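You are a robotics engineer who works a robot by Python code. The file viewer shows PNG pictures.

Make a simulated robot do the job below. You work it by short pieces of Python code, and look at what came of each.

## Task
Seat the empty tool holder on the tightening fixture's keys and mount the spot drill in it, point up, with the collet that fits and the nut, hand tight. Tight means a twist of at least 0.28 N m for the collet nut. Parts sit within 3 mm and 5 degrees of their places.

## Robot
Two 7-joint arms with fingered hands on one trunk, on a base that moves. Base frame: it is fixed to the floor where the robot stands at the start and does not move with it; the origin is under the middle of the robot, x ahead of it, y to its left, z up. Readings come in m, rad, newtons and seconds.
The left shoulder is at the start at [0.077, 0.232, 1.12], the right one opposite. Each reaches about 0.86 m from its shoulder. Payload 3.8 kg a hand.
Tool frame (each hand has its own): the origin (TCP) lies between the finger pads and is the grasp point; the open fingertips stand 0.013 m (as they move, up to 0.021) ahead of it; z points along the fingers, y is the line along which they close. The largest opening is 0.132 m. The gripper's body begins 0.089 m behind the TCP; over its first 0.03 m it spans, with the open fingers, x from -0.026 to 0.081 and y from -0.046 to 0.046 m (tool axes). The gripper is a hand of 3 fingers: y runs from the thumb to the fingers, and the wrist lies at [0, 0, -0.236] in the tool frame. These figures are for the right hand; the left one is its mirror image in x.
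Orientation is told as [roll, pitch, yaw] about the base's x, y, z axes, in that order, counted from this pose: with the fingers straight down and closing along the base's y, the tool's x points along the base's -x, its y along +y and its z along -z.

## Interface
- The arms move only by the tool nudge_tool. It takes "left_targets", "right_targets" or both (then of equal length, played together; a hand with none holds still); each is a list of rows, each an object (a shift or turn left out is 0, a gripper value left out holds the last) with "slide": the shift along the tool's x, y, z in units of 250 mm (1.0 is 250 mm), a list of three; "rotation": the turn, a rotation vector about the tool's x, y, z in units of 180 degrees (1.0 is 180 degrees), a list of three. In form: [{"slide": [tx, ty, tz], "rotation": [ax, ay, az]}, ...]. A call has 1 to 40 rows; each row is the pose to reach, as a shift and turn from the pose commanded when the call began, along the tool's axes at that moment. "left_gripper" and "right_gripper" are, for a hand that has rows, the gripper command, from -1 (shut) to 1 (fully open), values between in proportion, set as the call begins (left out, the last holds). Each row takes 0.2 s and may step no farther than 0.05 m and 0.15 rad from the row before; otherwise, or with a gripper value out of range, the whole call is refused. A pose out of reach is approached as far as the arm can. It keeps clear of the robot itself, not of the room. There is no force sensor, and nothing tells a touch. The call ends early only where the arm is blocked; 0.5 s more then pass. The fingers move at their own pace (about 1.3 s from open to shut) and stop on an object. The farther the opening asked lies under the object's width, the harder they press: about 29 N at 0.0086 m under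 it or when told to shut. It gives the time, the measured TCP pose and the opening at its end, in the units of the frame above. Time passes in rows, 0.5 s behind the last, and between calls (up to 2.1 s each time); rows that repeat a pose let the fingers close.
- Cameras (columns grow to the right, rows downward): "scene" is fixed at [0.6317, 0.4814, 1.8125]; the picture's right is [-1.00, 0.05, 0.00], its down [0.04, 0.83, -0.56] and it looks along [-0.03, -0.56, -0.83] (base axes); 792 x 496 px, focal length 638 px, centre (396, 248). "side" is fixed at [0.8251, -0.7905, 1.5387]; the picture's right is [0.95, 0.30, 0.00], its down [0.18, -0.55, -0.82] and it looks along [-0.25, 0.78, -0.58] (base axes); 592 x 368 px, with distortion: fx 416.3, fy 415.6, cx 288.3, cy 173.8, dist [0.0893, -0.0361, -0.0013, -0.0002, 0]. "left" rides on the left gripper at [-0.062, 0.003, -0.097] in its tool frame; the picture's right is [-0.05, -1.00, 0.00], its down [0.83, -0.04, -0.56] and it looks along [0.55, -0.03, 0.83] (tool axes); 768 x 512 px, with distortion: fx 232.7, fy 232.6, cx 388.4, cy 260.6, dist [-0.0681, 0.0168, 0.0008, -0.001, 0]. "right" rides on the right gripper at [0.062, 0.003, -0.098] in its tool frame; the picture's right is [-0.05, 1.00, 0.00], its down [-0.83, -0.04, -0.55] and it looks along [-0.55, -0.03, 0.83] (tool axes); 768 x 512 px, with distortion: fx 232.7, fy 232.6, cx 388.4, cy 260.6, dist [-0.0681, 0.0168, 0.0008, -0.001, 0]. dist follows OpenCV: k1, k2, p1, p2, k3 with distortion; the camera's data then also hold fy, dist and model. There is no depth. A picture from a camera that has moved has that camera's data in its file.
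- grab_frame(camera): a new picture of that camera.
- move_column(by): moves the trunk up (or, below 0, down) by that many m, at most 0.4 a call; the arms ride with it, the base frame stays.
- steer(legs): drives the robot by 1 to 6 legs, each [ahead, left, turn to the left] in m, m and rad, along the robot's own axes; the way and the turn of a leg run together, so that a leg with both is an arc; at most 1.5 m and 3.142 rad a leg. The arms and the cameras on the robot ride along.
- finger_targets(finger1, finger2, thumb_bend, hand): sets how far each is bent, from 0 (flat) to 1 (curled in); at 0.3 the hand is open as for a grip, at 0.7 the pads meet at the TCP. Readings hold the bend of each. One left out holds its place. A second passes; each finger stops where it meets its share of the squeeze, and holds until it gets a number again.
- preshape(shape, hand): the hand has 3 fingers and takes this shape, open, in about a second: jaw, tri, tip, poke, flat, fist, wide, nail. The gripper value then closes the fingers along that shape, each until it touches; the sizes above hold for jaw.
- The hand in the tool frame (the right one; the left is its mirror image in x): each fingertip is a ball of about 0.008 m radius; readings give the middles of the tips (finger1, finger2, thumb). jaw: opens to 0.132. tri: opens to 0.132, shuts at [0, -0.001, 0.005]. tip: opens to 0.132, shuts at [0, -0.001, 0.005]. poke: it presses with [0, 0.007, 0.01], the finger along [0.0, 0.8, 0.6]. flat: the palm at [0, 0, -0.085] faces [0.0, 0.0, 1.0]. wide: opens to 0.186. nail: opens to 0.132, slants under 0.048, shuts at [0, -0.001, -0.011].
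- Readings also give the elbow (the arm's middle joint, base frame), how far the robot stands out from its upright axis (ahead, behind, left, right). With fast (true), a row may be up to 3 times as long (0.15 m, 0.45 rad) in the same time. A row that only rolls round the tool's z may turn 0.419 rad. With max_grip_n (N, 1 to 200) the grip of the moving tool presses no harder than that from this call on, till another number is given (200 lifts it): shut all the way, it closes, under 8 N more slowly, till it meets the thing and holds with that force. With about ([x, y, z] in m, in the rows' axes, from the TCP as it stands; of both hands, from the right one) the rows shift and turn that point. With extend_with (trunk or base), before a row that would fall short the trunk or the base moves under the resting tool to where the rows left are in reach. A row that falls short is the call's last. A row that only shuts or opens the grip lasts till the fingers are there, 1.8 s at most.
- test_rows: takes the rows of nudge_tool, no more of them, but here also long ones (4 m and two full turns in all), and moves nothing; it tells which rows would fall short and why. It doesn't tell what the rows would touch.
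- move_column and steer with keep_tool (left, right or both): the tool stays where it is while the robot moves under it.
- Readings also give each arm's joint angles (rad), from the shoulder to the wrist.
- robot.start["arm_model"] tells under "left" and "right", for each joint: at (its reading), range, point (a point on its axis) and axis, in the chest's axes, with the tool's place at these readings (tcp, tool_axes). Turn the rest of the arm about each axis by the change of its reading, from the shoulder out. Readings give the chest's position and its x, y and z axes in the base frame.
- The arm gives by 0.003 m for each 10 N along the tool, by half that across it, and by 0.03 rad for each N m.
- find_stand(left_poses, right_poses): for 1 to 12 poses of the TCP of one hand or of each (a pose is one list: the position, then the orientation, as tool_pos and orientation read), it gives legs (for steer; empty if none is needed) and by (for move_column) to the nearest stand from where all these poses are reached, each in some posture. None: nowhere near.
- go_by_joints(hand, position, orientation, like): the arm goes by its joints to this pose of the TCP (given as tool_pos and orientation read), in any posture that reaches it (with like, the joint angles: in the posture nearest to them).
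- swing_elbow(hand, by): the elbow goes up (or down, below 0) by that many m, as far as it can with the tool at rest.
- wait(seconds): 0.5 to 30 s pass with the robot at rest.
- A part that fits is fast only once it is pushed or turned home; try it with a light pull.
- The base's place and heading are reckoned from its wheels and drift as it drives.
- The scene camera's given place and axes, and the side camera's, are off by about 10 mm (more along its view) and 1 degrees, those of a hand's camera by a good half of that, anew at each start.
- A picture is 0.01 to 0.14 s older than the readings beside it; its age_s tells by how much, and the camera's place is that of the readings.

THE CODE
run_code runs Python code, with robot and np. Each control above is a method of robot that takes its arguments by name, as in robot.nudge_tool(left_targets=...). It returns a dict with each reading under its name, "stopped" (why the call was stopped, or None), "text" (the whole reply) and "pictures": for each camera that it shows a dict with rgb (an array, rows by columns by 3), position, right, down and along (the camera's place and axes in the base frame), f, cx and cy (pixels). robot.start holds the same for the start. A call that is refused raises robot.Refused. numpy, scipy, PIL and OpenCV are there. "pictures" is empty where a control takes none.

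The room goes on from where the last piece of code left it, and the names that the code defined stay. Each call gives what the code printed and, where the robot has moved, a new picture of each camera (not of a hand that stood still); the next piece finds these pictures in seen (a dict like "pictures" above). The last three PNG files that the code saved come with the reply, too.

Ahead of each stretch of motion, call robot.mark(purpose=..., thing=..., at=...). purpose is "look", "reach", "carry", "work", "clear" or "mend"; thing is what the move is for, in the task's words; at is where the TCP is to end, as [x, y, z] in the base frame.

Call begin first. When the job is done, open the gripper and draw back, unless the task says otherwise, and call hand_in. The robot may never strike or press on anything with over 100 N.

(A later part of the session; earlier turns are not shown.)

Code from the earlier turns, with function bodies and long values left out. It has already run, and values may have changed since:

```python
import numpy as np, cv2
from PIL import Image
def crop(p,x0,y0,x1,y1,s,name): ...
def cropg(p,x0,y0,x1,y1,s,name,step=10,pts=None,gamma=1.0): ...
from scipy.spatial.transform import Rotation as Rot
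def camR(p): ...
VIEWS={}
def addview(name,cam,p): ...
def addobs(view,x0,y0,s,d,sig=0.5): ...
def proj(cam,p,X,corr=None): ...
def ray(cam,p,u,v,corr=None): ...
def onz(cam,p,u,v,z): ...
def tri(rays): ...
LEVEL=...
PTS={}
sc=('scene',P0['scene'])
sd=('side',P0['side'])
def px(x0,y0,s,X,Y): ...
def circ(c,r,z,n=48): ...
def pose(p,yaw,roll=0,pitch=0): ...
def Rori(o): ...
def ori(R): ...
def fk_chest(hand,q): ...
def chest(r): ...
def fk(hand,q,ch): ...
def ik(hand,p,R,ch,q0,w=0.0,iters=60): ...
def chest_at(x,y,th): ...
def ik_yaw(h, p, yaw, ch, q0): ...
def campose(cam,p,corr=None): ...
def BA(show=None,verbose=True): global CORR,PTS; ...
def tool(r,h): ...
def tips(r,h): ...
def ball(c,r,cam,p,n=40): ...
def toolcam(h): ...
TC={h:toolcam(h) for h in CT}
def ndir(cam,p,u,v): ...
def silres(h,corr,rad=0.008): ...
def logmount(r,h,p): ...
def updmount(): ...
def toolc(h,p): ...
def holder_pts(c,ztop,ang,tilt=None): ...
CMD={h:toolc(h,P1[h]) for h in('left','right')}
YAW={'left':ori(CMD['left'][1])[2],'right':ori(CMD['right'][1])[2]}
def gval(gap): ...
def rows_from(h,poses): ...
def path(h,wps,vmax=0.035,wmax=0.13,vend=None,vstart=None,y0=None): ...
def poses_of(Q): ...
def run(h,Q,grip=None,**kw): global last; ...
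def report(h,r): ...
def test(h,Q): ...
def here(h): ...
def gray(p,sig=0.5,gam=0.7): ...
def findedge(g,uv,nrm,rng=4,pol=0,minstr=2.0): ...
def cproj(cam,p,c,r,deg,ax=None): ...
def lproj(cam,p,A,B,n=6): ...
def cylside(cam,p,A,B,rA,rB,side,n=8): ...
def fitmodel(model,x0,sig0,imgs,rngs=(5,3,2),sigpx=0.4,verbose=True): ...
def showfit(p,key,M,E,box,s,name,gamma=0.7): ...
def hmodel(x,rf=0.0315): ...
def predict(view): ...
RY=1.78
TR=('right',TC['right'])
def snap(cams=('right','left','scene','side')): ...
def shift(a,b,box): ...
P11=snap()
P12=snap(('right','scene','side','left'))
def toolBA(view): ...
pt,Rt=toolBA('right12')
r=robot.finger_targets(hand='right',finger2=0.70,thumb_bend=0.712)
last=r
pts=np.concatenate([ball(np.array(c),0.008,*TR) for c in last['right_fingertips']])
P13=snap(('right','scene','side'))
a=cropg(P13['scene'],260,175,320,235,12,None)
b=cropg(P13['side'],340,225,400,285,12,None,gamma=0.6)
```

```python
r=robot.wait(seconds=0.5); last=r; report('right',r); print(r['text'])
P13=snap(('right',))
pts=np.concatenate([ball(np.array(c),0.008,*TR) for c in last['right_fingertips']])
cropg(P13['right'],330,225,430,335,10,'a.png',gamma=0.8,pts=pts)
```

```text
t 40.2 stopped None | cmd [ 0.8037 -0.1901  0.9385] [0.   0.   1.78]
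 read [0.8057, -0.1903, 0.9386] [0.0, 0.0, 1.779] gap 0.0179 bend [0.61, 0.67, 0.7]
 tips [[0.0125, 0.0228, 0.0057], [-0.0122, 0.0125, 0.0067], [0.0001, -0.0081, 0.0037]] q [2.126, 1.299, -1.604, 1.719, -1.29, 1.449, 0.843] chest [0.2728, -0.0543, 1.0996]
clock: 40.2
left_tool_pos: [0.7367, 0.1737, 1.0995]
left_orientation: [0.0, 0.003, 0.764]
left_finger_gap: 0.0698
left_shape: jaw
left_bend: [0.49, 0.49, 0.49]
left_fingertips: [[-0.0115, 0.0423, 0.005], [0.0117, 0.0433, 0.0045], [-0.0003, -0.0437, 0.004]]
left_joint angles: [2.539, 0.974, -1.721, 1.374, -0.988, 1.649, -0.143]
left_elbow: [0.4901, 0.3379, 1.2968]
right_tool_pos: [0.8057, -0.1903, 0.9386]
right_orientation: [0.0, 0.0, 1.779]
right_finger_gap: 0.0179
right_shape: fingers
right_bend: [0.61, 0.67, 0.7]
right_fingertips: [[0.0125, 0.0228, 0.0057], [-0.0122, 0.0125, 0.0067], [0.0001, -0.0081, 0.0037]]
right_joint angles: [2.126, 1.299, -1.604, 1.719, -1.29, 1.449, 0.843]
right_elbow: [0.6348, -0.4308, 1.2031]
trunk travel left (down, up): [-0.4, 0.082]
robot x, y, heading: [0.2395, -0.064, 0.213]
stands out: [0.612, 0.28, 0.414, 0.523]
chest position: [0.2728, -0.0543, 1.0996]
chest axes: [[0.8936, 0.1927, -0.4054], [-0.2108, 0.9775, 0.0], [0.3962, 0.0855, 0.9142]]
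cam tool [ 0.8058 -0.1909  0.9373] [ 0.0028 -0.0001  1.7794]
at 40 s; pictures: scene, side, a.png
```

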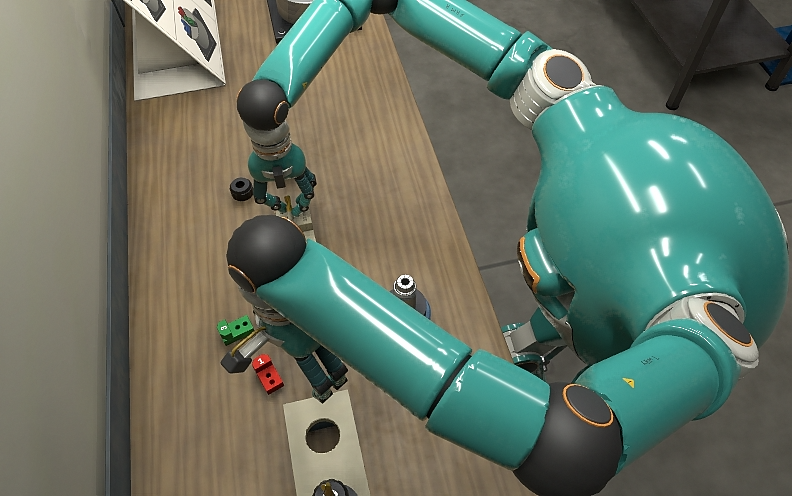

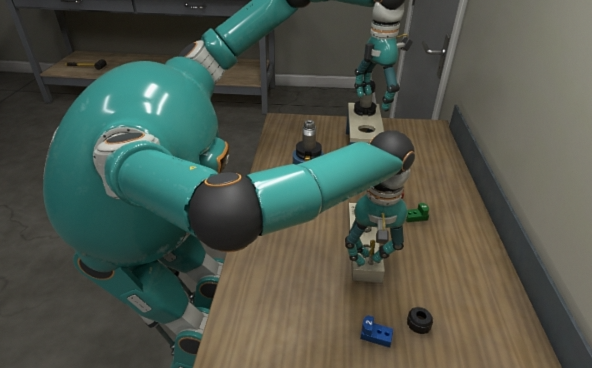

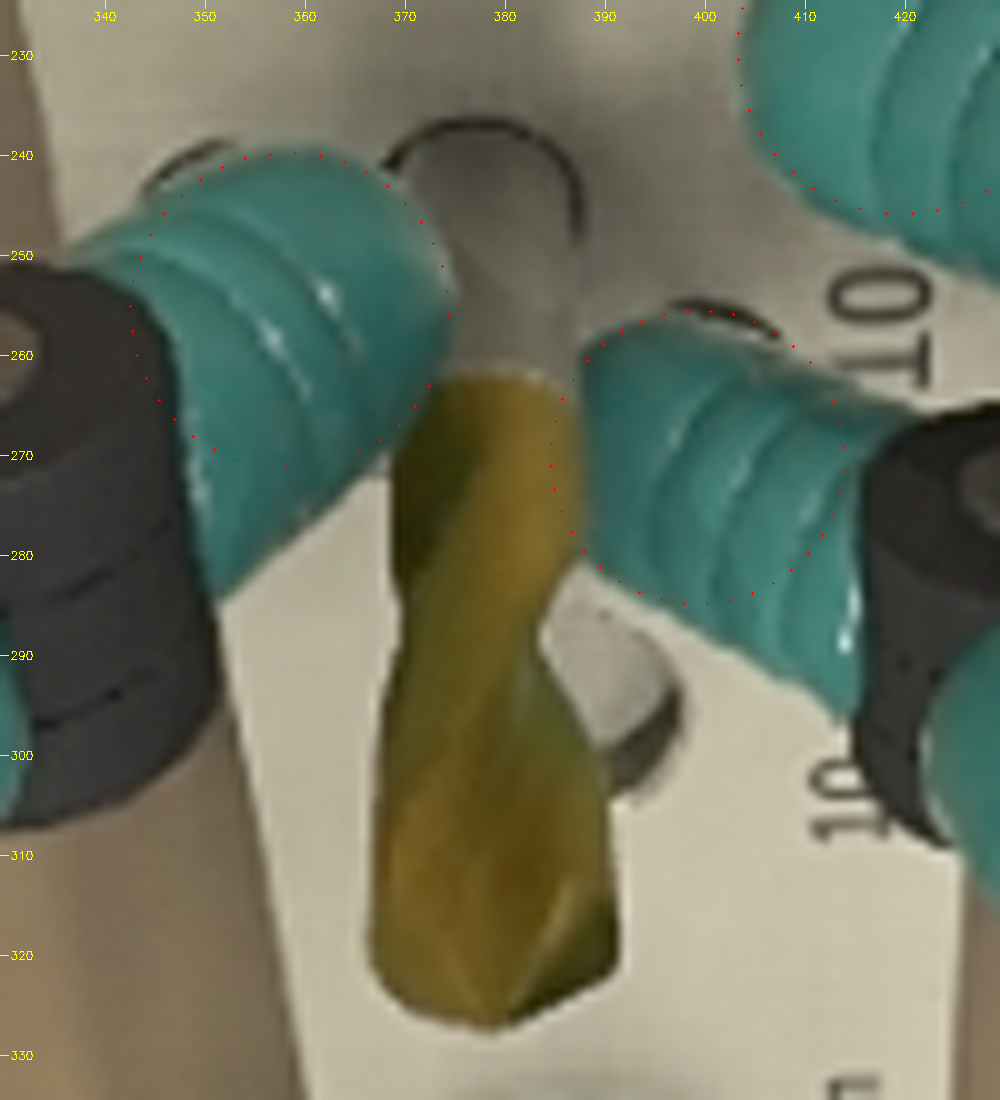

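```python
CTP=PTS['CT']
robot.mark(purpose='carry',thing='spot drill',at=[float(CTP[0]),float(CTP[1]-0.006),1.096])
c=here('right')
Q=path('right',[[c[0],c[1],0.982,RY]],vmax=0.014,vstart=0.003,vend=0.008)
print(Q[:,2])
r=run('right',Q)
P14=snap(('right','scene','side'))
pts=np.concatenate([ball(np.array(c),0.008,*TR) for c in last['right_fingertips']])
cropg(P14['right'],330,205,430,335,9,'a.png',gamma=0.8,pts=pts)
a=cropg(P14['scene'],255,160,315,225,12,None); b=cropg(P14['side'],345,205,405,270,12,None,gamma=0.6)
Image.fromarray(np.hstack([a,b])).save('b.png')
```

```text
[0.9431 0.9513 0.9628 0.9735 0.982 ]
t 41.7 stopped None | cmd [ 0.8037 -0.1901  0.982 ] [0.   0.   1.78]
 read [0.8041, -0.1896, 0.9824] [0.002, 0.0, 1.779] gap 0.0171 bend [0.61, 0.67, 0.7]
 tips [[0.0125, 0.0228, 0.0057], [-0.0122, 0.0125, 0.0067], [-0.0008, -0.007, 0.0038]] q [2.187, 1.306, -1.562, 1.686, -1.243, 1.545, 0.831] chest [0.2728, -0.0543, 1.0996]
cam tool [ 0.804  -0.1904  0.9821] [ 0.0022 -0.001   1.7794]
at 42 s; pictures: scene, right, side, a.png, b.png
```

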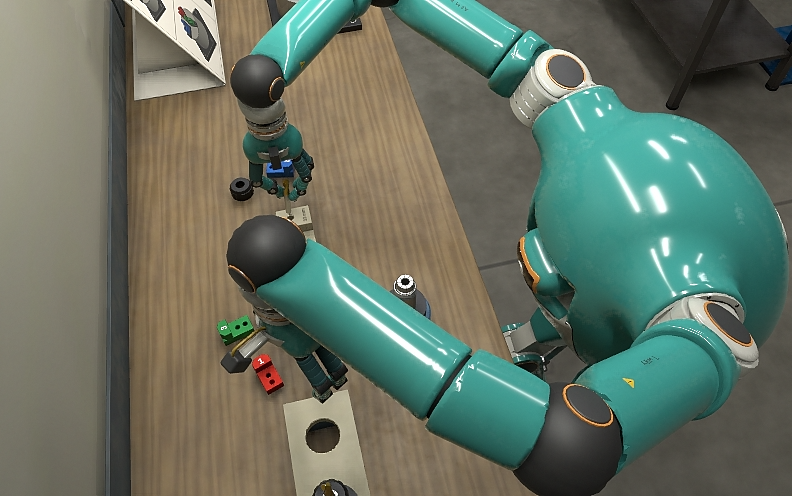

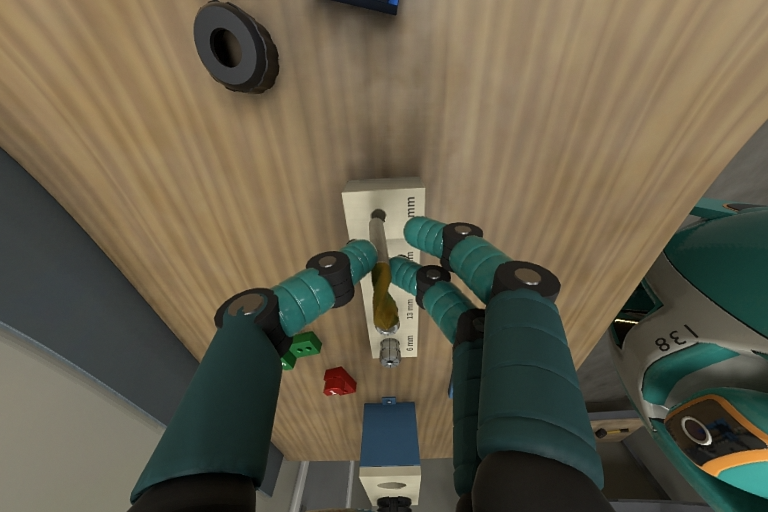

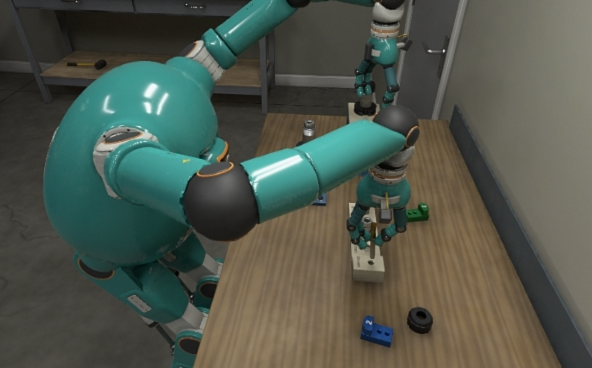

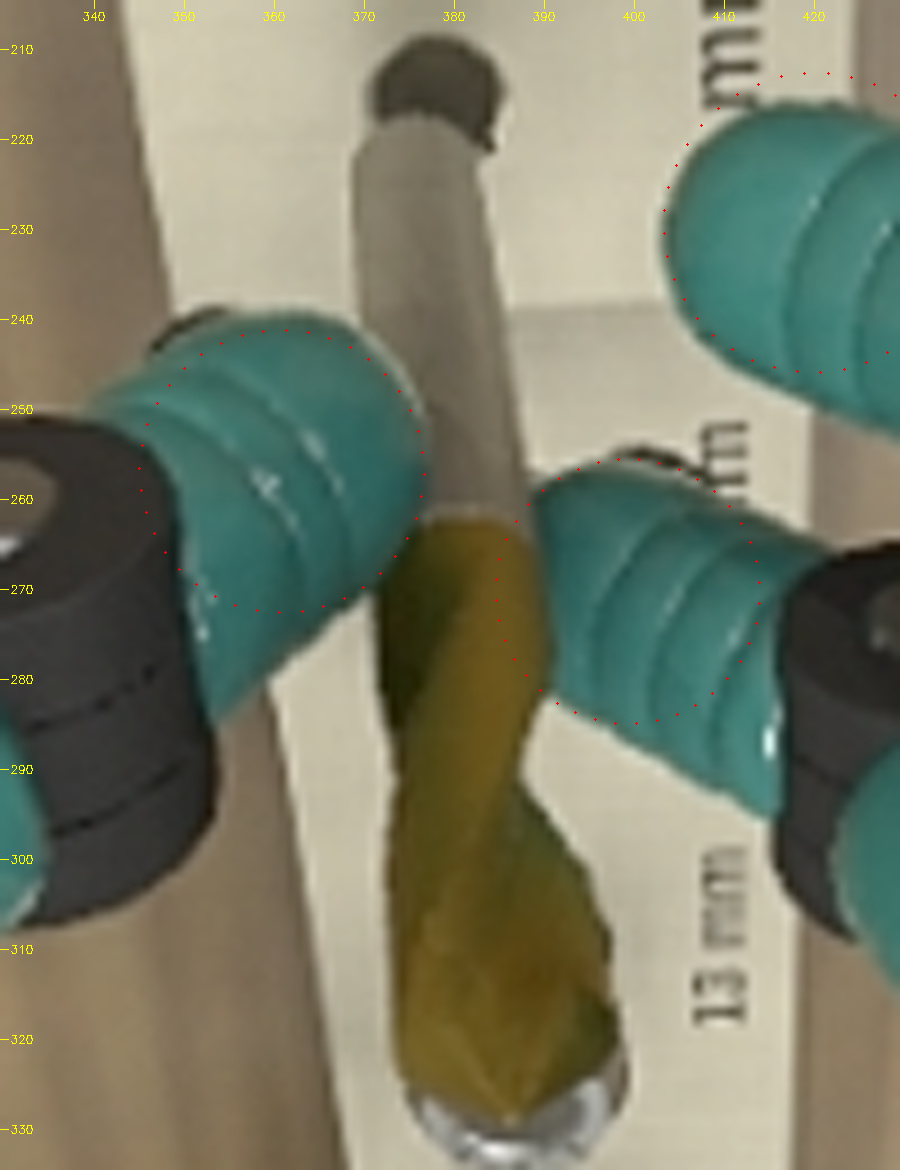

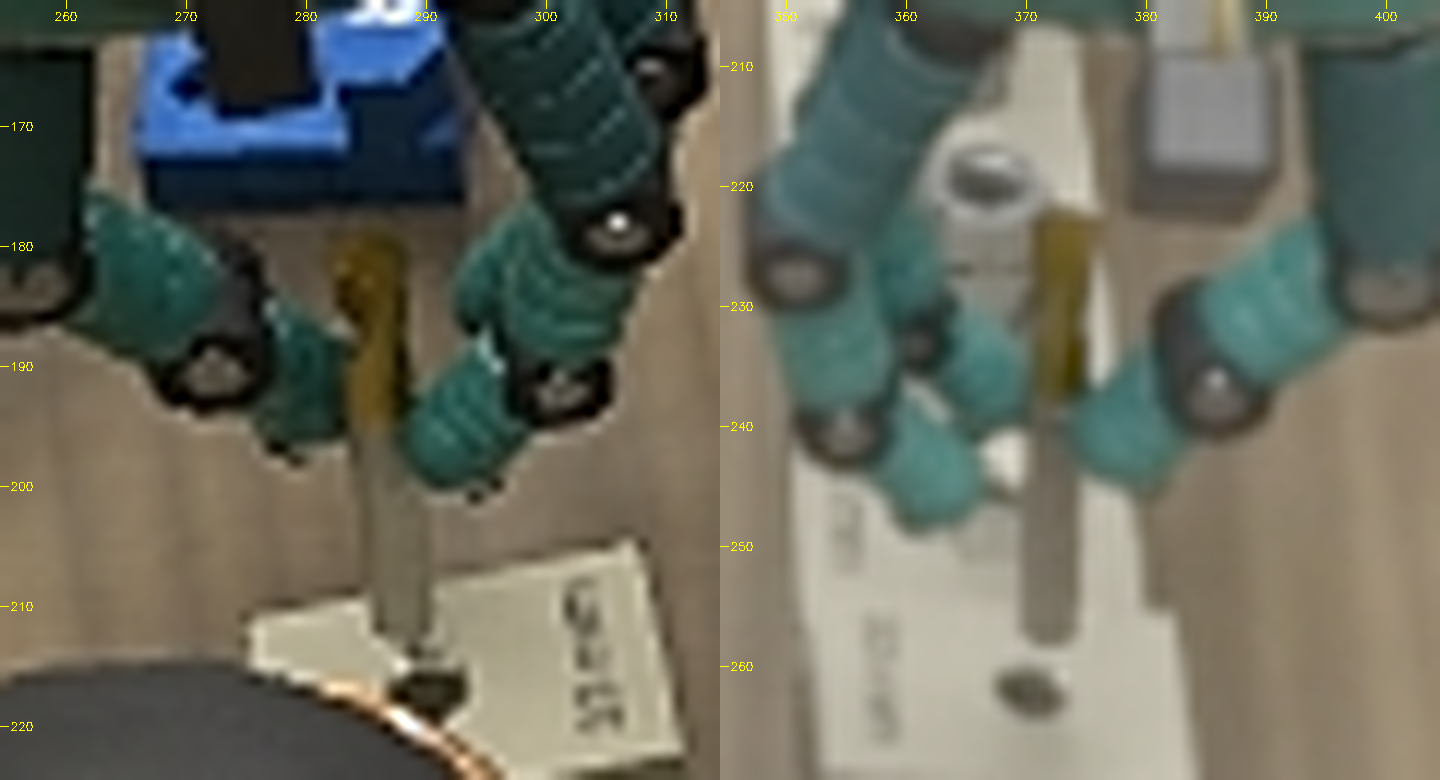

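```python
P15=snap(('right','scene','side'))
cropg(P15['right'],330,205,430,335,9,'a.png',gamma=0.8)
cropg(P15['right'],185,0,440,245,5,'b.png',gamma=0.6)
print(shift(P14['right'],P15['right'],(368,290,402,330)),shift(P14['right'],P15['right'],(362,214,392,240)))
```

```text
cam tool [ 0.804  -0.1904  0.9821] [ 0.0022 -0.001   1.7794]
[-0.006  -0.0004] [-0.0019  0.0194]
at 42 s; pictures: a.png, b.png
```

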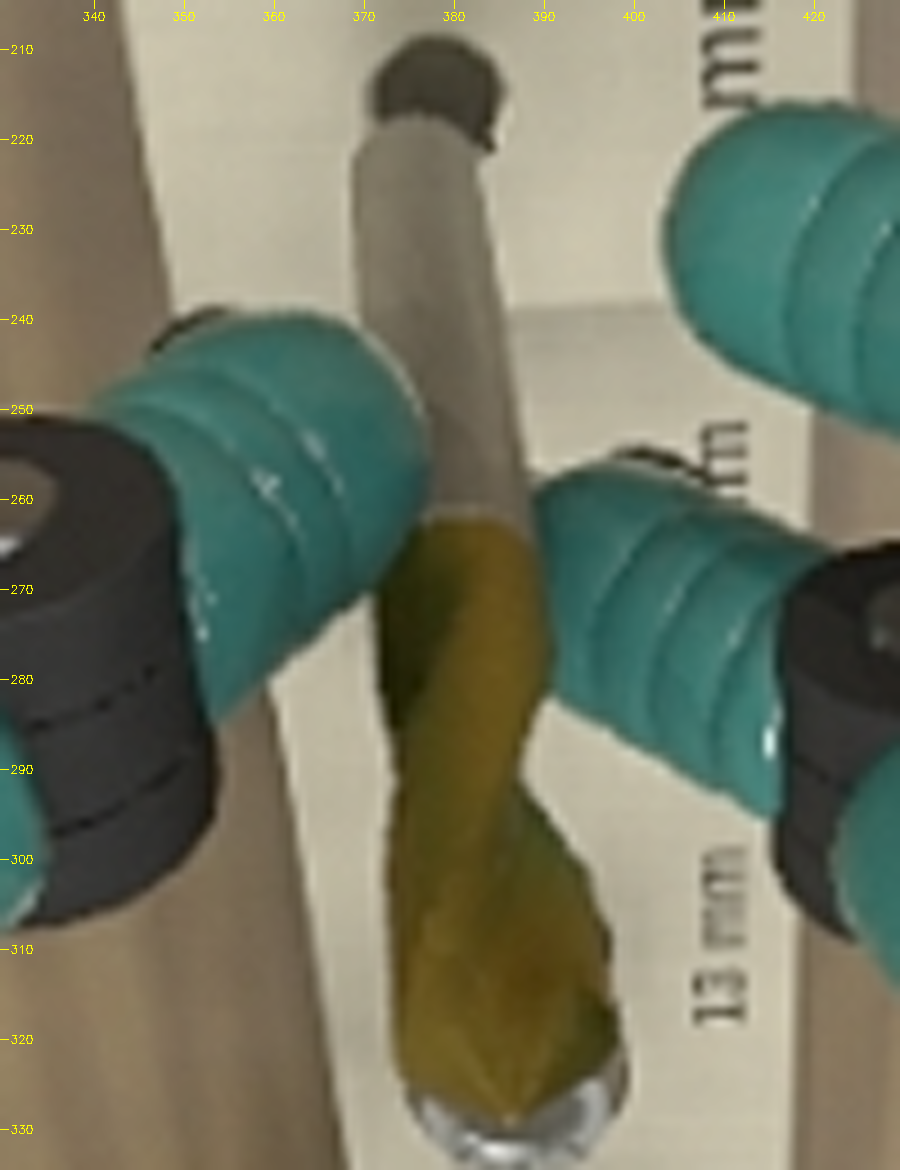

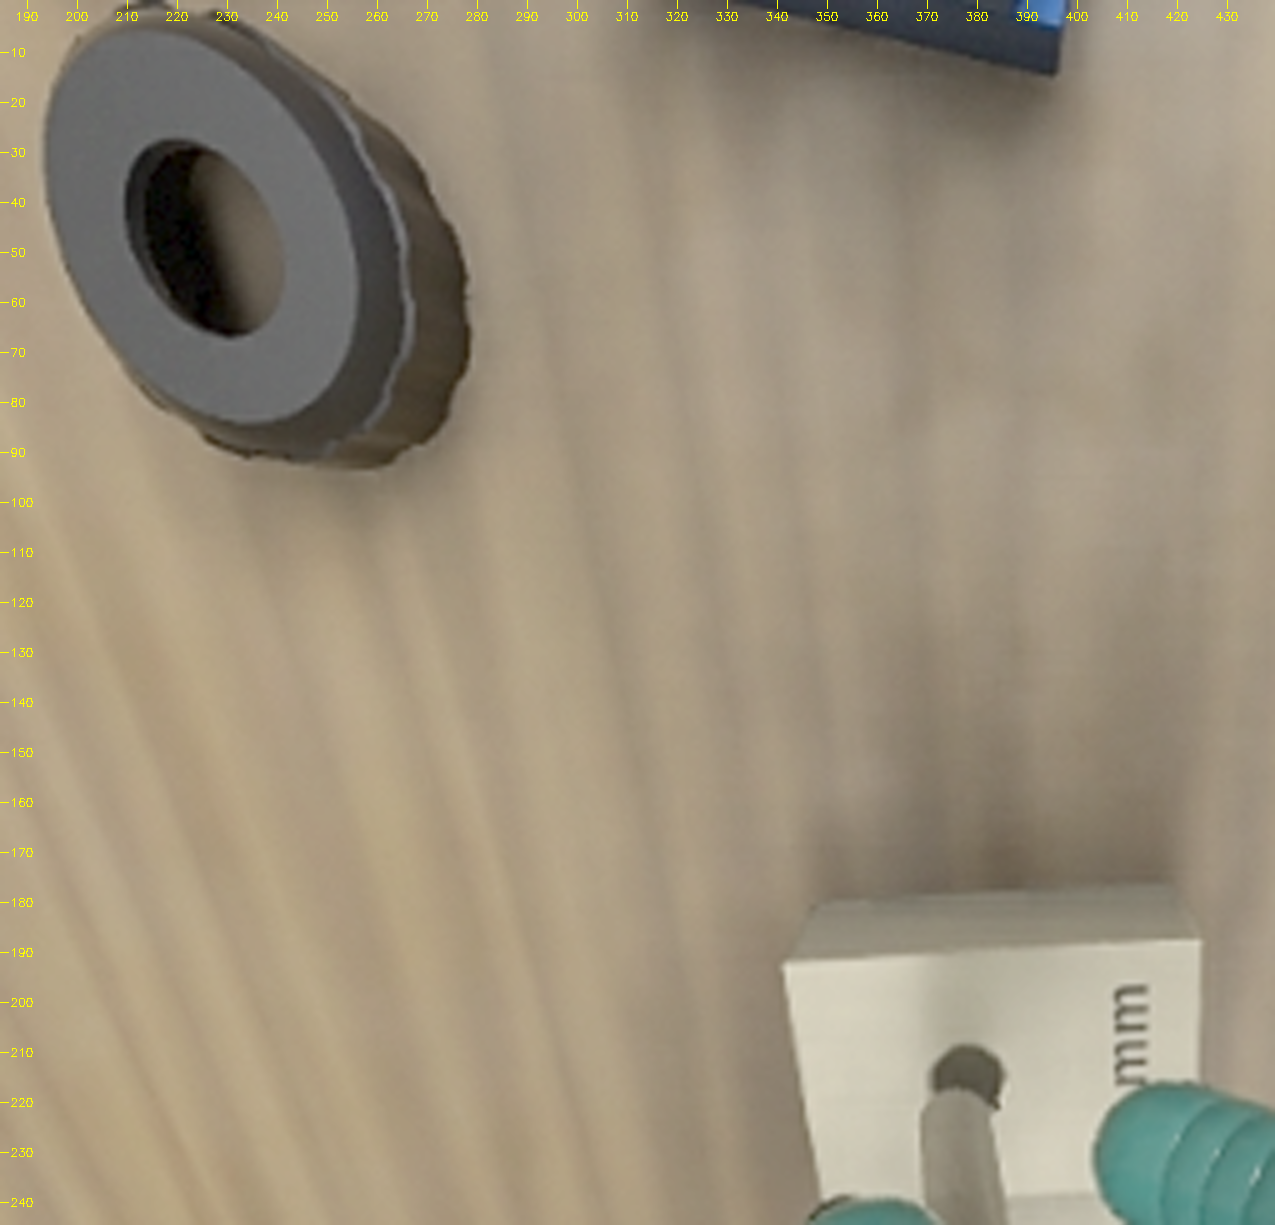

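```python
addview('right15','right',P15['right'])
addobs('right15',185,0,5,dict(kFR=(781,963),kNR=(1203,939),dh=(967,1077),nut=(205,239)),0.4)
updmount(); BA(['H','CT','dh','dtip','nut'],verbose=False); print({k:PTS[k] for k in['H','CT','dh','dtip','nut']})
pt12,Rt12=toolBA('right12'); tip12=Rt12.T@(PTS['dtip']-pt12)
ring=tri([ray(*TR,*px(300,200,7,533,434)),(tip12+[0.005,0,0],np.array([0,0,1.]))]); DRING=ring[2]-tip12[2]; print('tip12',tip12,'ring from tip',DRING)
pt,Rt=toolBA('right15'); print(pt,ori(Rt))
def dmodel_tool(x):
    tip=np.array(x[:3]); ax=np.array([x[3],x[4],1.]); ax/=np.linalg.norm(ax); return tip,ax,tip+ax*x[5]
def dmodel(x,pt=pt,Rt=Rt):
    tip,ax,B=dmodel_tool(x); M=[]
    M.append(('r',*cylside(*TR,B-ax*0.002,B-ax*0.022,0.005,0.005,1,8),0))
    M.append(('r',*cylside(*TR,B-ax*0.002,B-ax*0.022,0.005,0.005,-1,8),0))
    M.append(('r',*cproj(*TR,B,0.005,np.arange(-45,46,15),ax),0))
    M.append(('r',*cproj(*TR,tip+ax*DRING,0.005,np.arange(-20,51,14),ax),0))
    M.append(('r',*cylside(*TR,tip+ax*0.006,tip+ax*0.018,0.005,0.005,SIDE,6),0))
    Bw=pt+Rt@B; aw=Rt@ax
    for key,cam,deg in(('s',sc,np.arange(50,131,20)),('d',sd,np.arange(-125,-54,20))):
        for s in(1,-1): M.append((key,*cylside(*cam,Bw-aw*0.003,Bw-aw*0.026,0.005,0.005,s,6),0))
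        M.append((key,*cproj(*cam,Bw,0.005,deg,-aw),0))
    return M
tip0=onz(*TR,*px(330,205,9,510,1120),tip12[2]); print(tip0)
x0=[*tip0,0.0,-0.07,0.089]
SIDE=1
if dmodel(x0)[4][1][0,0]>385: SIDE=-1
imgs={'r':gray(P15['right'],0.4),'s':gray(P15['scene'],0.4),'d':gray(P15['side'],0.4)}
x,M,E=fitmodel(dmodel,x0,[.0005,.0005,.0005,.05,.05,.003],imgs,rngs=(3,2,1.5))
DX=x; print('tip,ax,B',dmodel_tool(x),'tip px',proj(*TR,x[:3]),px(330,205,9,510,1120))
a=showfit(P15['right'],'r',M,E,(355,205,410,335),7,None,0.8); b=showfit(P15['scene'],'s',M,E,(270,170,305,235),14,None,1.0); c=showfit(P15['side'],'d',M,E,(355,210,390,275),14,None,0.7)
Image.fromarray(np.hstack([a,b,c])).save('a.png')
```

```text
{'H': array([0.6076, 0.0493, 1.0631]), 'CT': array([0.6071, 0.0494, 1.0759]), 'dh': array([ 0.803 , -0.185 ,  0.9138]), 'dtip': array([ 0.8032, -0.1848,  0.975 ]), 'nut': array([ 0.904 , -0.2708,  0.9059])}
tip12 [-0.006   0.0004 -0.0372] ring from tip 0.036613241209543526
[ 0.8038 -0.1905  0.982 ] [ 0.002  -0.0008  1.7797]
[-0.0076  0.0056 -0.0372]
fit [-0.0076  0.0059 -0.0372  0.0339 -0.0846  0.0887] 
 sd [0.0004 0.0001 0.0003 0.0057 0.0015 0.0005] med res px 0.08
tip,ax,B (array([-0.0076,  0.0059, -0.0372]), array([ 0.0338, -0.0843,  0.9959]), array([-0.0046, -0.0015,  0.0511])) tip px [386.953  328.9366] (386.1666666666667, 328.94444444444446)
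at 42 s; pictures: a.png
```

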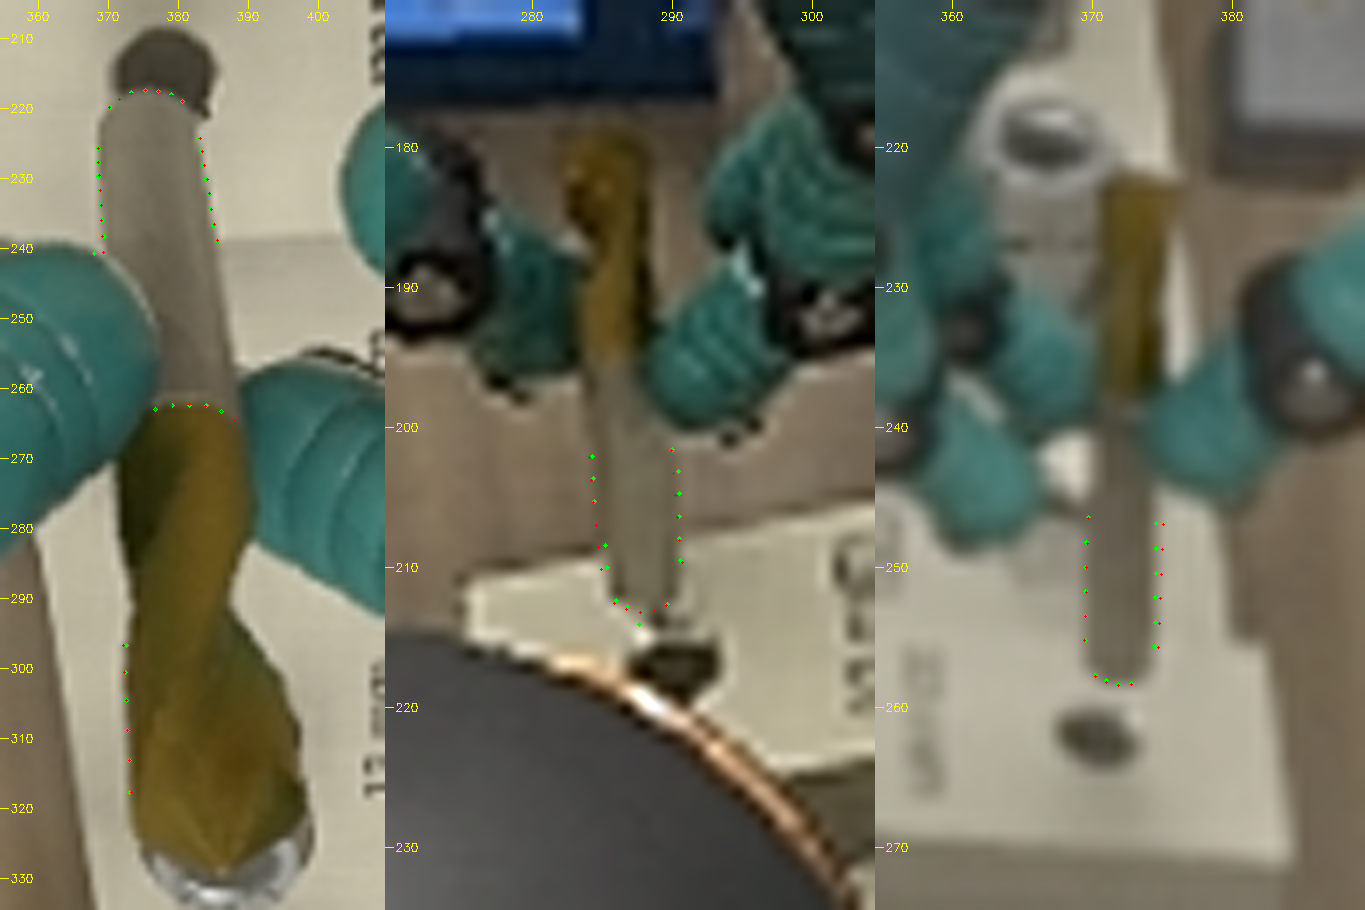

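```python
def upright(ax,yaw):
    Rb=Rori([0,0,yaw]); v=np.cross(ax,[0,0,1.]); s=np.linalg.norm(v)
    return Rb@Rot.from_rotvec(v/s*np.arcsin(s)).as_matrix()
tip,ax,B=dmodel_tool(DX); Rd=upright(ax,RY); o=ori(Rd); print(Rd@ax,o)
CTP=PTS['CT']; T=CTP+[0.0003,0.0007,0.007]-Rd@B; print(T)
c=here('right'); oo=[o[2],o[0],o[1]]
Q=path('right',[[c[0]-0.012,c[1]+0.015,1.05,RY,o[0]*0.3,o[1]*0.3],[T[0]+0.065,T[1]-0.08,1.15,o[2],o[0]*0.9,o[1]*0.9],[T[0]+0.005,T[1]-0.006,T[2]+0.035,*oo],[T[0],T[1],T[2]+0.018,*oo],[*T,*oo]],vmax=0.03,vstart=0.01,vend=0.004)
print(Q); test('right',Q)
r=run('right',Q)
P16=snap()
a=cropg(P16['right'],340,180,420,340,6,None,gamma=0.8); b=cropg(P16['left'],350,360,420,480,8,None,gamma=0.7)
Image.fromarray(np.hstack([a,b])).save('a.png')
a=cropg(P16['scene'],380,230,430,300,14,None); b=cropg(P16['side'],285,70,335,140,14,None,gamma=0.6)
Image.fromarray(np.hstack([a,b])).save('b.png')
```

```text
[ 0.  0. -1.] [ 0.0844 -0.0338  1.7786]
[0.6114 0.0445 1.1338]
[[ 0.8024 -0.1886  0.996   1.78    0.005  -0.002 ]
 [ 0.7993 -0.1847  1.0184  1.78    0.013  -0.0052]
 [ 0.793  -0.1769  1.0458  1.78    0.0235 -0.0094]
 [ 0.7821 -0.1634  1.0695  1.7799  0.0343 -0.0137]
 [ 0.7677 -0.1459  1.0883  1.7797  0.0435 -0.0174]
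 [ 0.7517 -0.1266  1.1038  1.7794  0.0515 -0.0206]
 [ 0.7348 -0.1063  1.117   1.7792  0.0586 -0.0234]
 [ 0.7175 -0.0854  1.1284  1.7789  0.0648 -0.0259]
 [ 0.6998 -0.064   1.1385  1.7787  0.0702 -0.0281]
 [ 0.682  -0.0423  1.1475  1.7786  0.0748 -0.0299]
 [ 0.664  -0.0202  1.1552  1.7786  0.0784 -0.0313]
 [ 0.6459  0.0021  1.1618  1.7786  0.0813 -0.0325]
 [ 0.629   0.0231  1.1668  1.7786  0.0835 -0.0334]
 [ 0.6152  0.04    1.1678  1.7786  0.0844 -0.0338]
 [ 0.6114  0.0445  1.1521  1.7786  0.0844 -0.0338]
 [ 0.6114  0.0445  1.1403  1.7786  0.0844 -0.0338]
 [ 0.6114  0.0445  1.1338  1.7786  0.0844 -0.0338]]
17 rows: every row is in reach
right fingertips at the last pose, as now bent (base frame): [[0.591, 0.028, 1.129], [0.597, 0.054, 1.128], [0.618, 0.046, 1.129]]
t 45.6 stopped None | cmd [0.6114 0.0445 1.1338] [ 0.0844 -0.0338  1.7786]
 read [0.6109, 0.0451, 1.1339] [0.082, -0.035, 1.777] gap 0.0172 bend [0.61, 0.67, 0.7]
 tips [[0.0125, 0.0228, 0.0057], [-0.0122, 0.0125, 0.0067], [-0.0008, -0.007, 0.0038]] q [2.59, 0.761, -1.422, 1.564, -0.84, 1.669, 1.414] chest [0.2727, -0.0543, 1.1]
cam tool [0.6119 0.0436 1.1349] [ 0.0836 -0.0328  1.7746]
at 46 s; pictures: scene, right, side, a.png, b.png
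```

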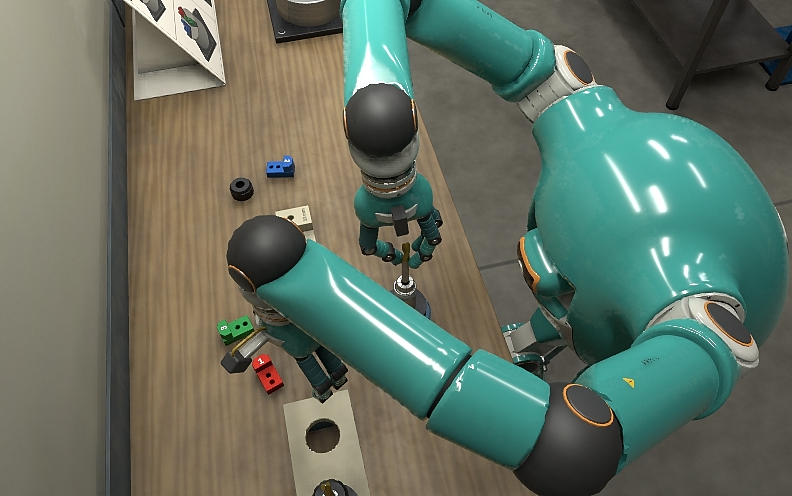

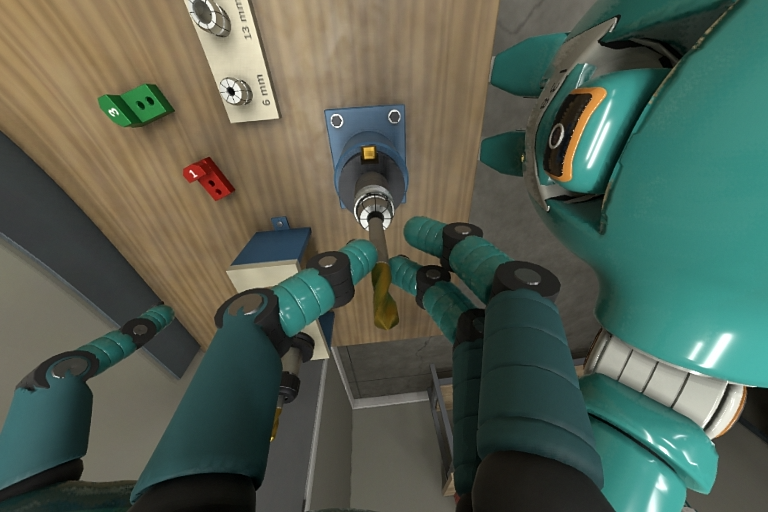

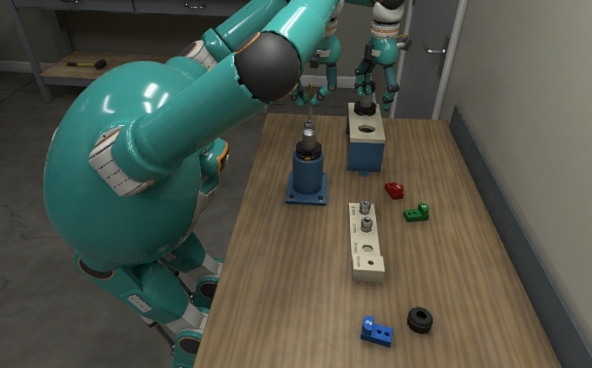

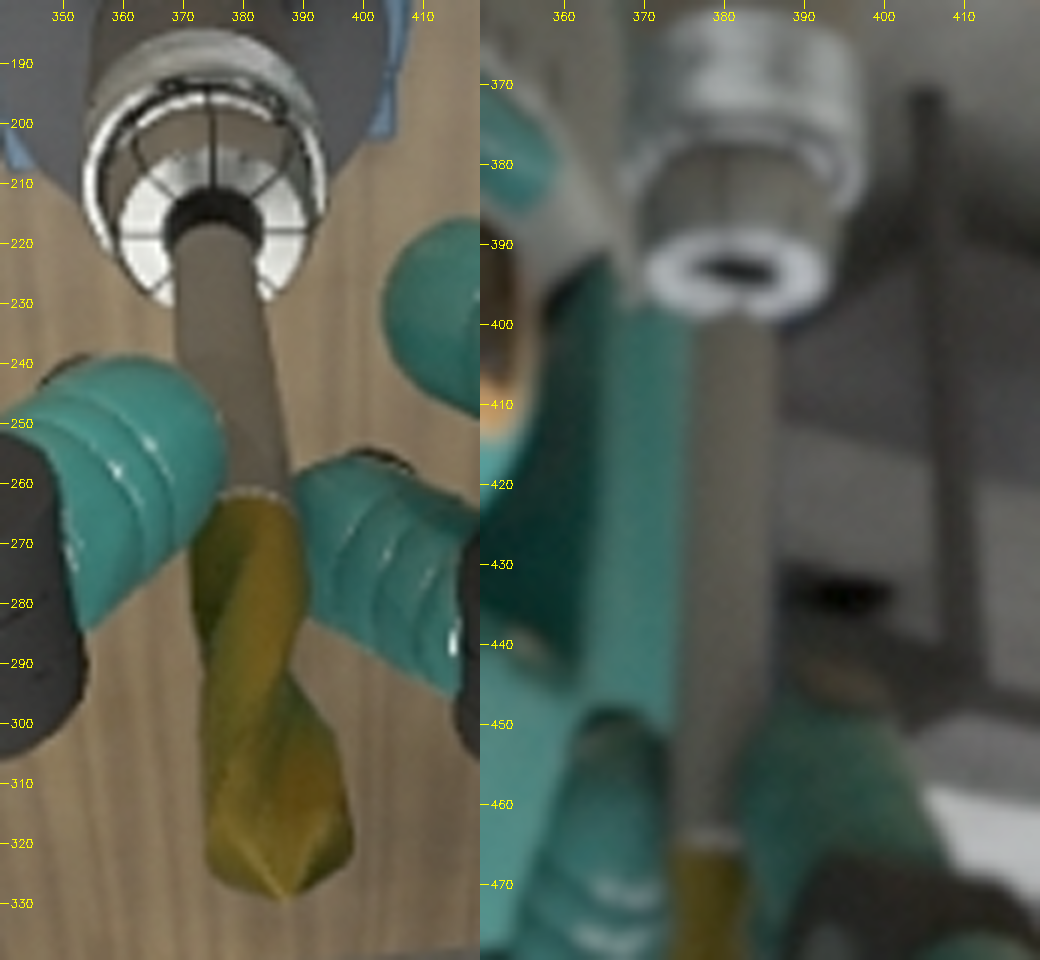

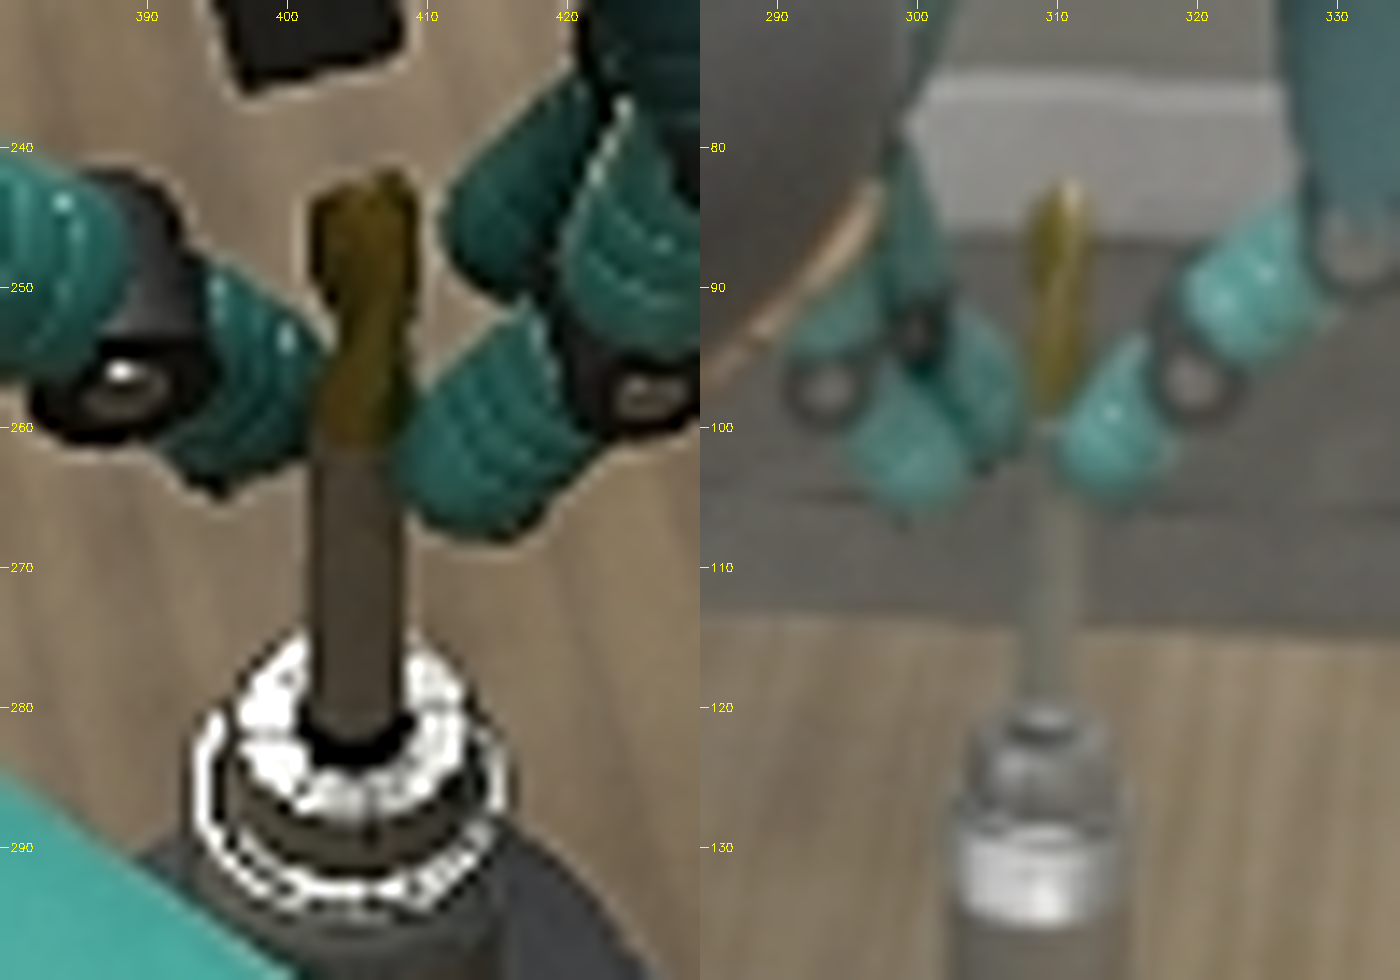

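```python
print('in-hand shift',shift(P15['right'],P16['right'],(376,256,388,300)))
def rel_fit(P,B0,hid_r=None,show=True):
    cams={'r':('right',P['right']),'l':VIEWS['left5'],'s':sc}
    imgs={'r':gray(P['right'],0.4),'l':gray(P['left'],0.4),'s':gray(P['scene'],0.4)}
    azs={k:np.degrees(np.arctan2(*(campose(*c)[0]-CTP)[[1,0]])) for k,c in cams.items()}
    def model(x):
        B=CTP+x[:3]; ax=np.array([x[3],x[4],1.]); ax/=np.linalg.norm(ax); M=[]
        for i,(k,cam) in enumerate(cams.items()):
            o=x[5+2*i:7+2*i]; a=azs[k]; L=[]
            L.append((*cproj(*cam,CTP,x[11+i],a+np.arange(-110,111,10)),-1))
            if k!='l': L.append((*cproj(*cam,CTP,x[14+(k=='s')],a+np.arange(-70,71,10)),1))
            hi={'r':0.022,'l':0.04,'s':0.03}[k]; lo={'r':0.002,'l':0.003,'s':0.010}[k]
            for s in(1,-1): L.append((*cylside(*cam,B+ax*lo,B+ax*hi,x[16+i],x[16+i],s,10),0))
            L.append((*cproj(*cam,B,0.005,a+np.arange(-45,46,15),ax),-1 if k!='l' else 1))
            if k=='r': L.append((*cproj(*cam,B+ax*(0.0887-DRING),0.005,a+np.arange(-40,41,16),ax),0))
            M+= [(k,uv+o,n,p) for uv,n,p in L]
        return M
    x0=np.array([*B0,0,0]+[0]*6+[0.011]*3+[0.0058]*2+[0.005]*3)
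    x0[5:7]=np.array(hid_r)-proj(*cams['r'],CTP)
    x,M,E=fitmodel(model,x0,[.002,.002,.002,.02,.02,1,1,.5,.5,.3,.3]+[.0005]*5+[.0002]*3,imgs,rngs=(2.5,2,1.5))
    if show:
        a=showfit(P['right'],'r',M,E,(350,190,405,270),12,None,0.8); b=showfit(P['left'],'l',M,E,(362,375,400,455),12,None,0.7); c=showfit(P['scene'],'s',M,E,(390,255,420,295),24,None,1.0)
        Image.fromarray(np.hstack([a,b,c])).save('a.png')
    return x
x=rel_fit(P16,[0,0,0.007],px(340,180,6,213,237))
```

```text
in-hand shift [-1.5856  0.8626]
fit [ 0.0002  0.0006  0.007  -0.007   0.0118 -1.2538 -0.933   0.3539 -0.2794  0.0012  0.2048  0.0109  0.0112  0.0108  0.0061  0.0056  0.005   0.005
  0.0047] 
 sd [0.0001 0.0001 0.0002 0.005  0.0035 0.0892 0.1602 0.1133 0.1402 0.072  0.1225 0.0001 0.0001 0.0001 0.0001 0.0002 0.0001 0.0001 0.0001] med res px 0.09
at 46 s; pictures: a.png
```

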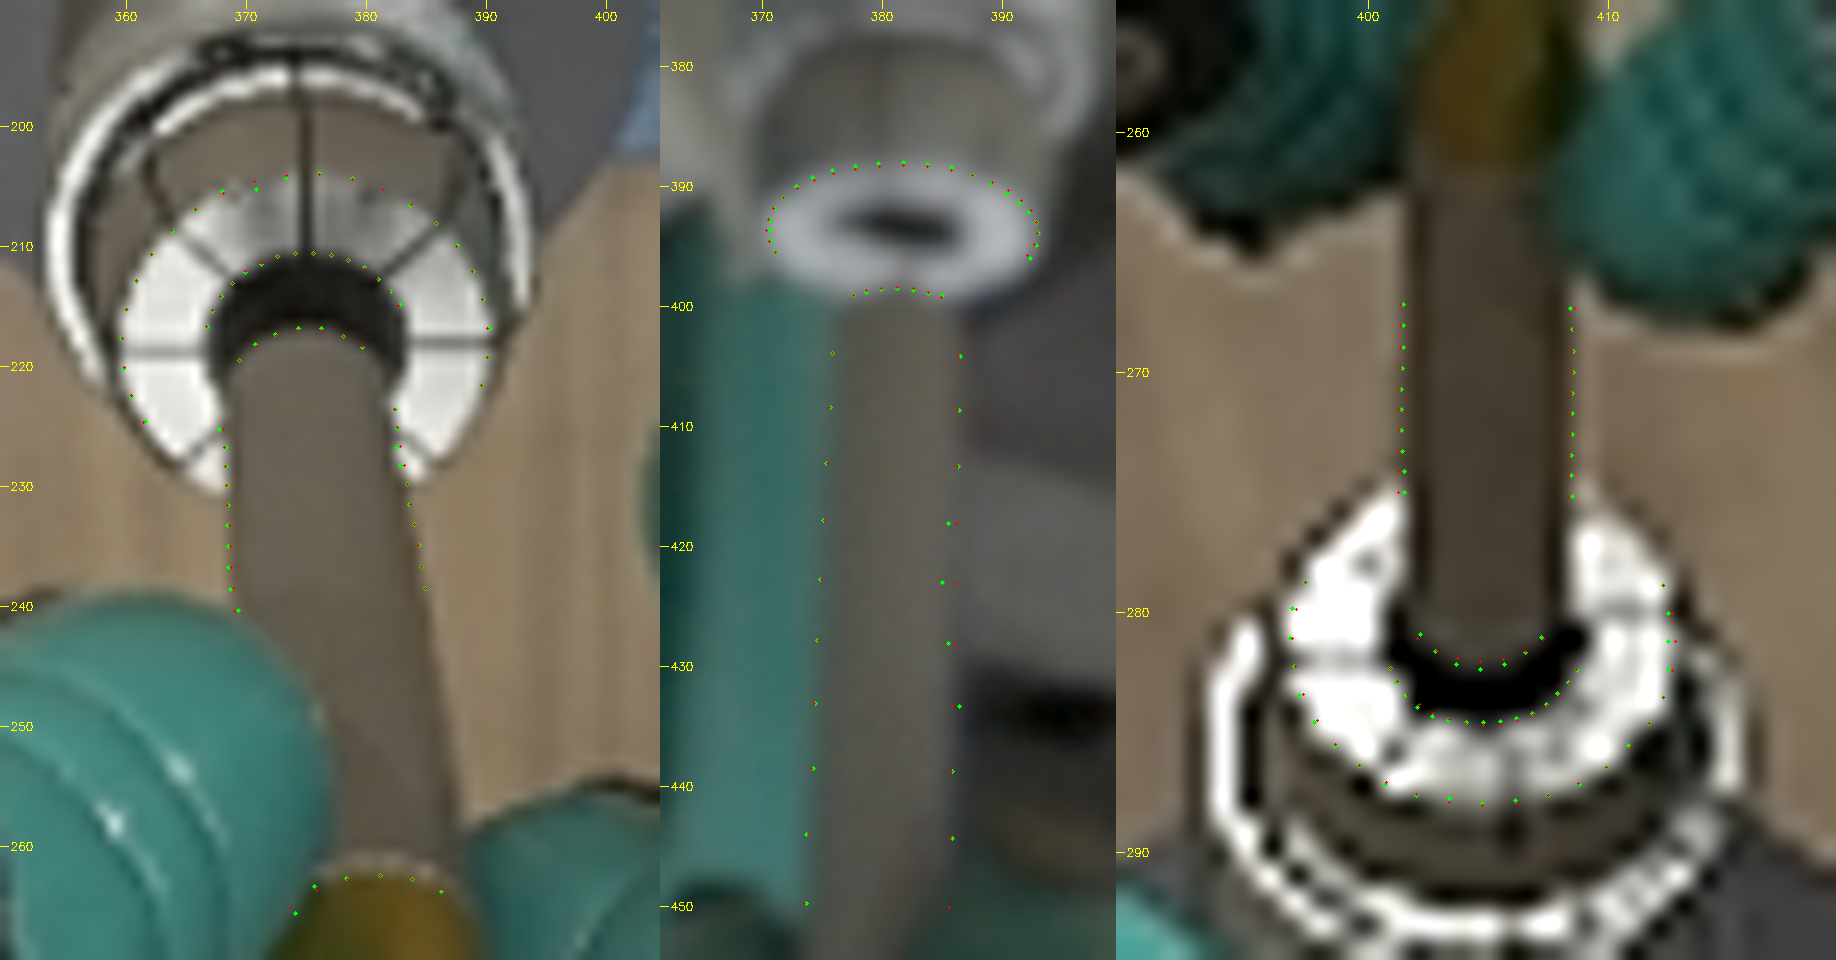

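```python
def retilt(h,axw,pivot,dp):
    """turn the commanded pose so the world axis axw (pointing up) becomes vertical, about pivot (offset from TCP, world), then shift"""
    p,R=CMD[h]; axw=np.array(axw)/np.linalg.norm(axw); dR=Rot.from_rotvec(np.cross(axw,[0,0,1.])).as_matrix()
    o=ori(dR@R); yw=YAW[h]+(o[2]-YAW[h]+np.pi)%(2*np.pi)-np.pi
    return [*(p+pivot-dR@pivot+dp),yw,o[0],o[1]]
W=np.array(retilt('right',[x[3],x[4],1],CMD['right'][1]@B,np.array([-x[0],-x[1],0])))
dz=lambda d: W+np.array([0,0,d,0,0,0])
Q=np.array([dz(-0.0015),dz(-0.004),dz(-0.0065),dz(-0.009),dz(-0.012),dz(-0.015)]); print(Q)
r=run('right',Q)
P17=snap()
a=cropg(P17['right'],340,180,420,340,6,None,gamma=0.8); b=cropg(P17['left'],350,360,420,480,8,None,gamma=0.7)
Image.fromarray(np.hstack([a,b])).save('a.png')
a=cropg(P17['scene'],380,230,430,300,14,None); b=cropg(P17['side'],285,70,335,140,14,None,gamma=0.6)
Image.fromarray(np.hstack([a,b])).save('b.png')
```

```text
[[ 0.6116  0.0433  1.1322  1.7784  0.0888 -0.0467]
 [ 0.6116  0.0433  1.1297  1.7784  0.0888 -0.0467]
 [ 0.6116  0.0433  1.1272  1.7784  0.0888 -0.0467]
 [ 0.6116  0.0433  1.1247  1.7784  0.0888 -0.0467]
 [ 0.6116  0.0433  1.1217  1.7784  0.0888 -0.0467]
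 [ 0.6116  0.0433  1.1187  1.7784  0.0888 -0.0467]]
t 47.1 stopped None | cmd [0.6116 0.0433 1.1187] [ 0.0888 -0.0467  1.7784]
 read [0.6127, 0.0441, 1.119] [0.09, -0.044, 1.777] gap 0.0172 bend [0.61, 0.67, 0.7]
 tips [[0.0125, 0.0228, 0.0057], [-0.0122, 0.0125, 0.0067], [-0.0008, -0.007, 0.0038]] q [2.562, 0.777, -1.426, 1.606, -0.853, 1.632, 1.421] chest [0.2727, -0.0543, 1.1]
cam tool [0.6139 0.0423 1.1177] [ 0.0889 -0.0439  1.7758]
at 47 s; pictures: scene, right, side, a.png, b.png
```

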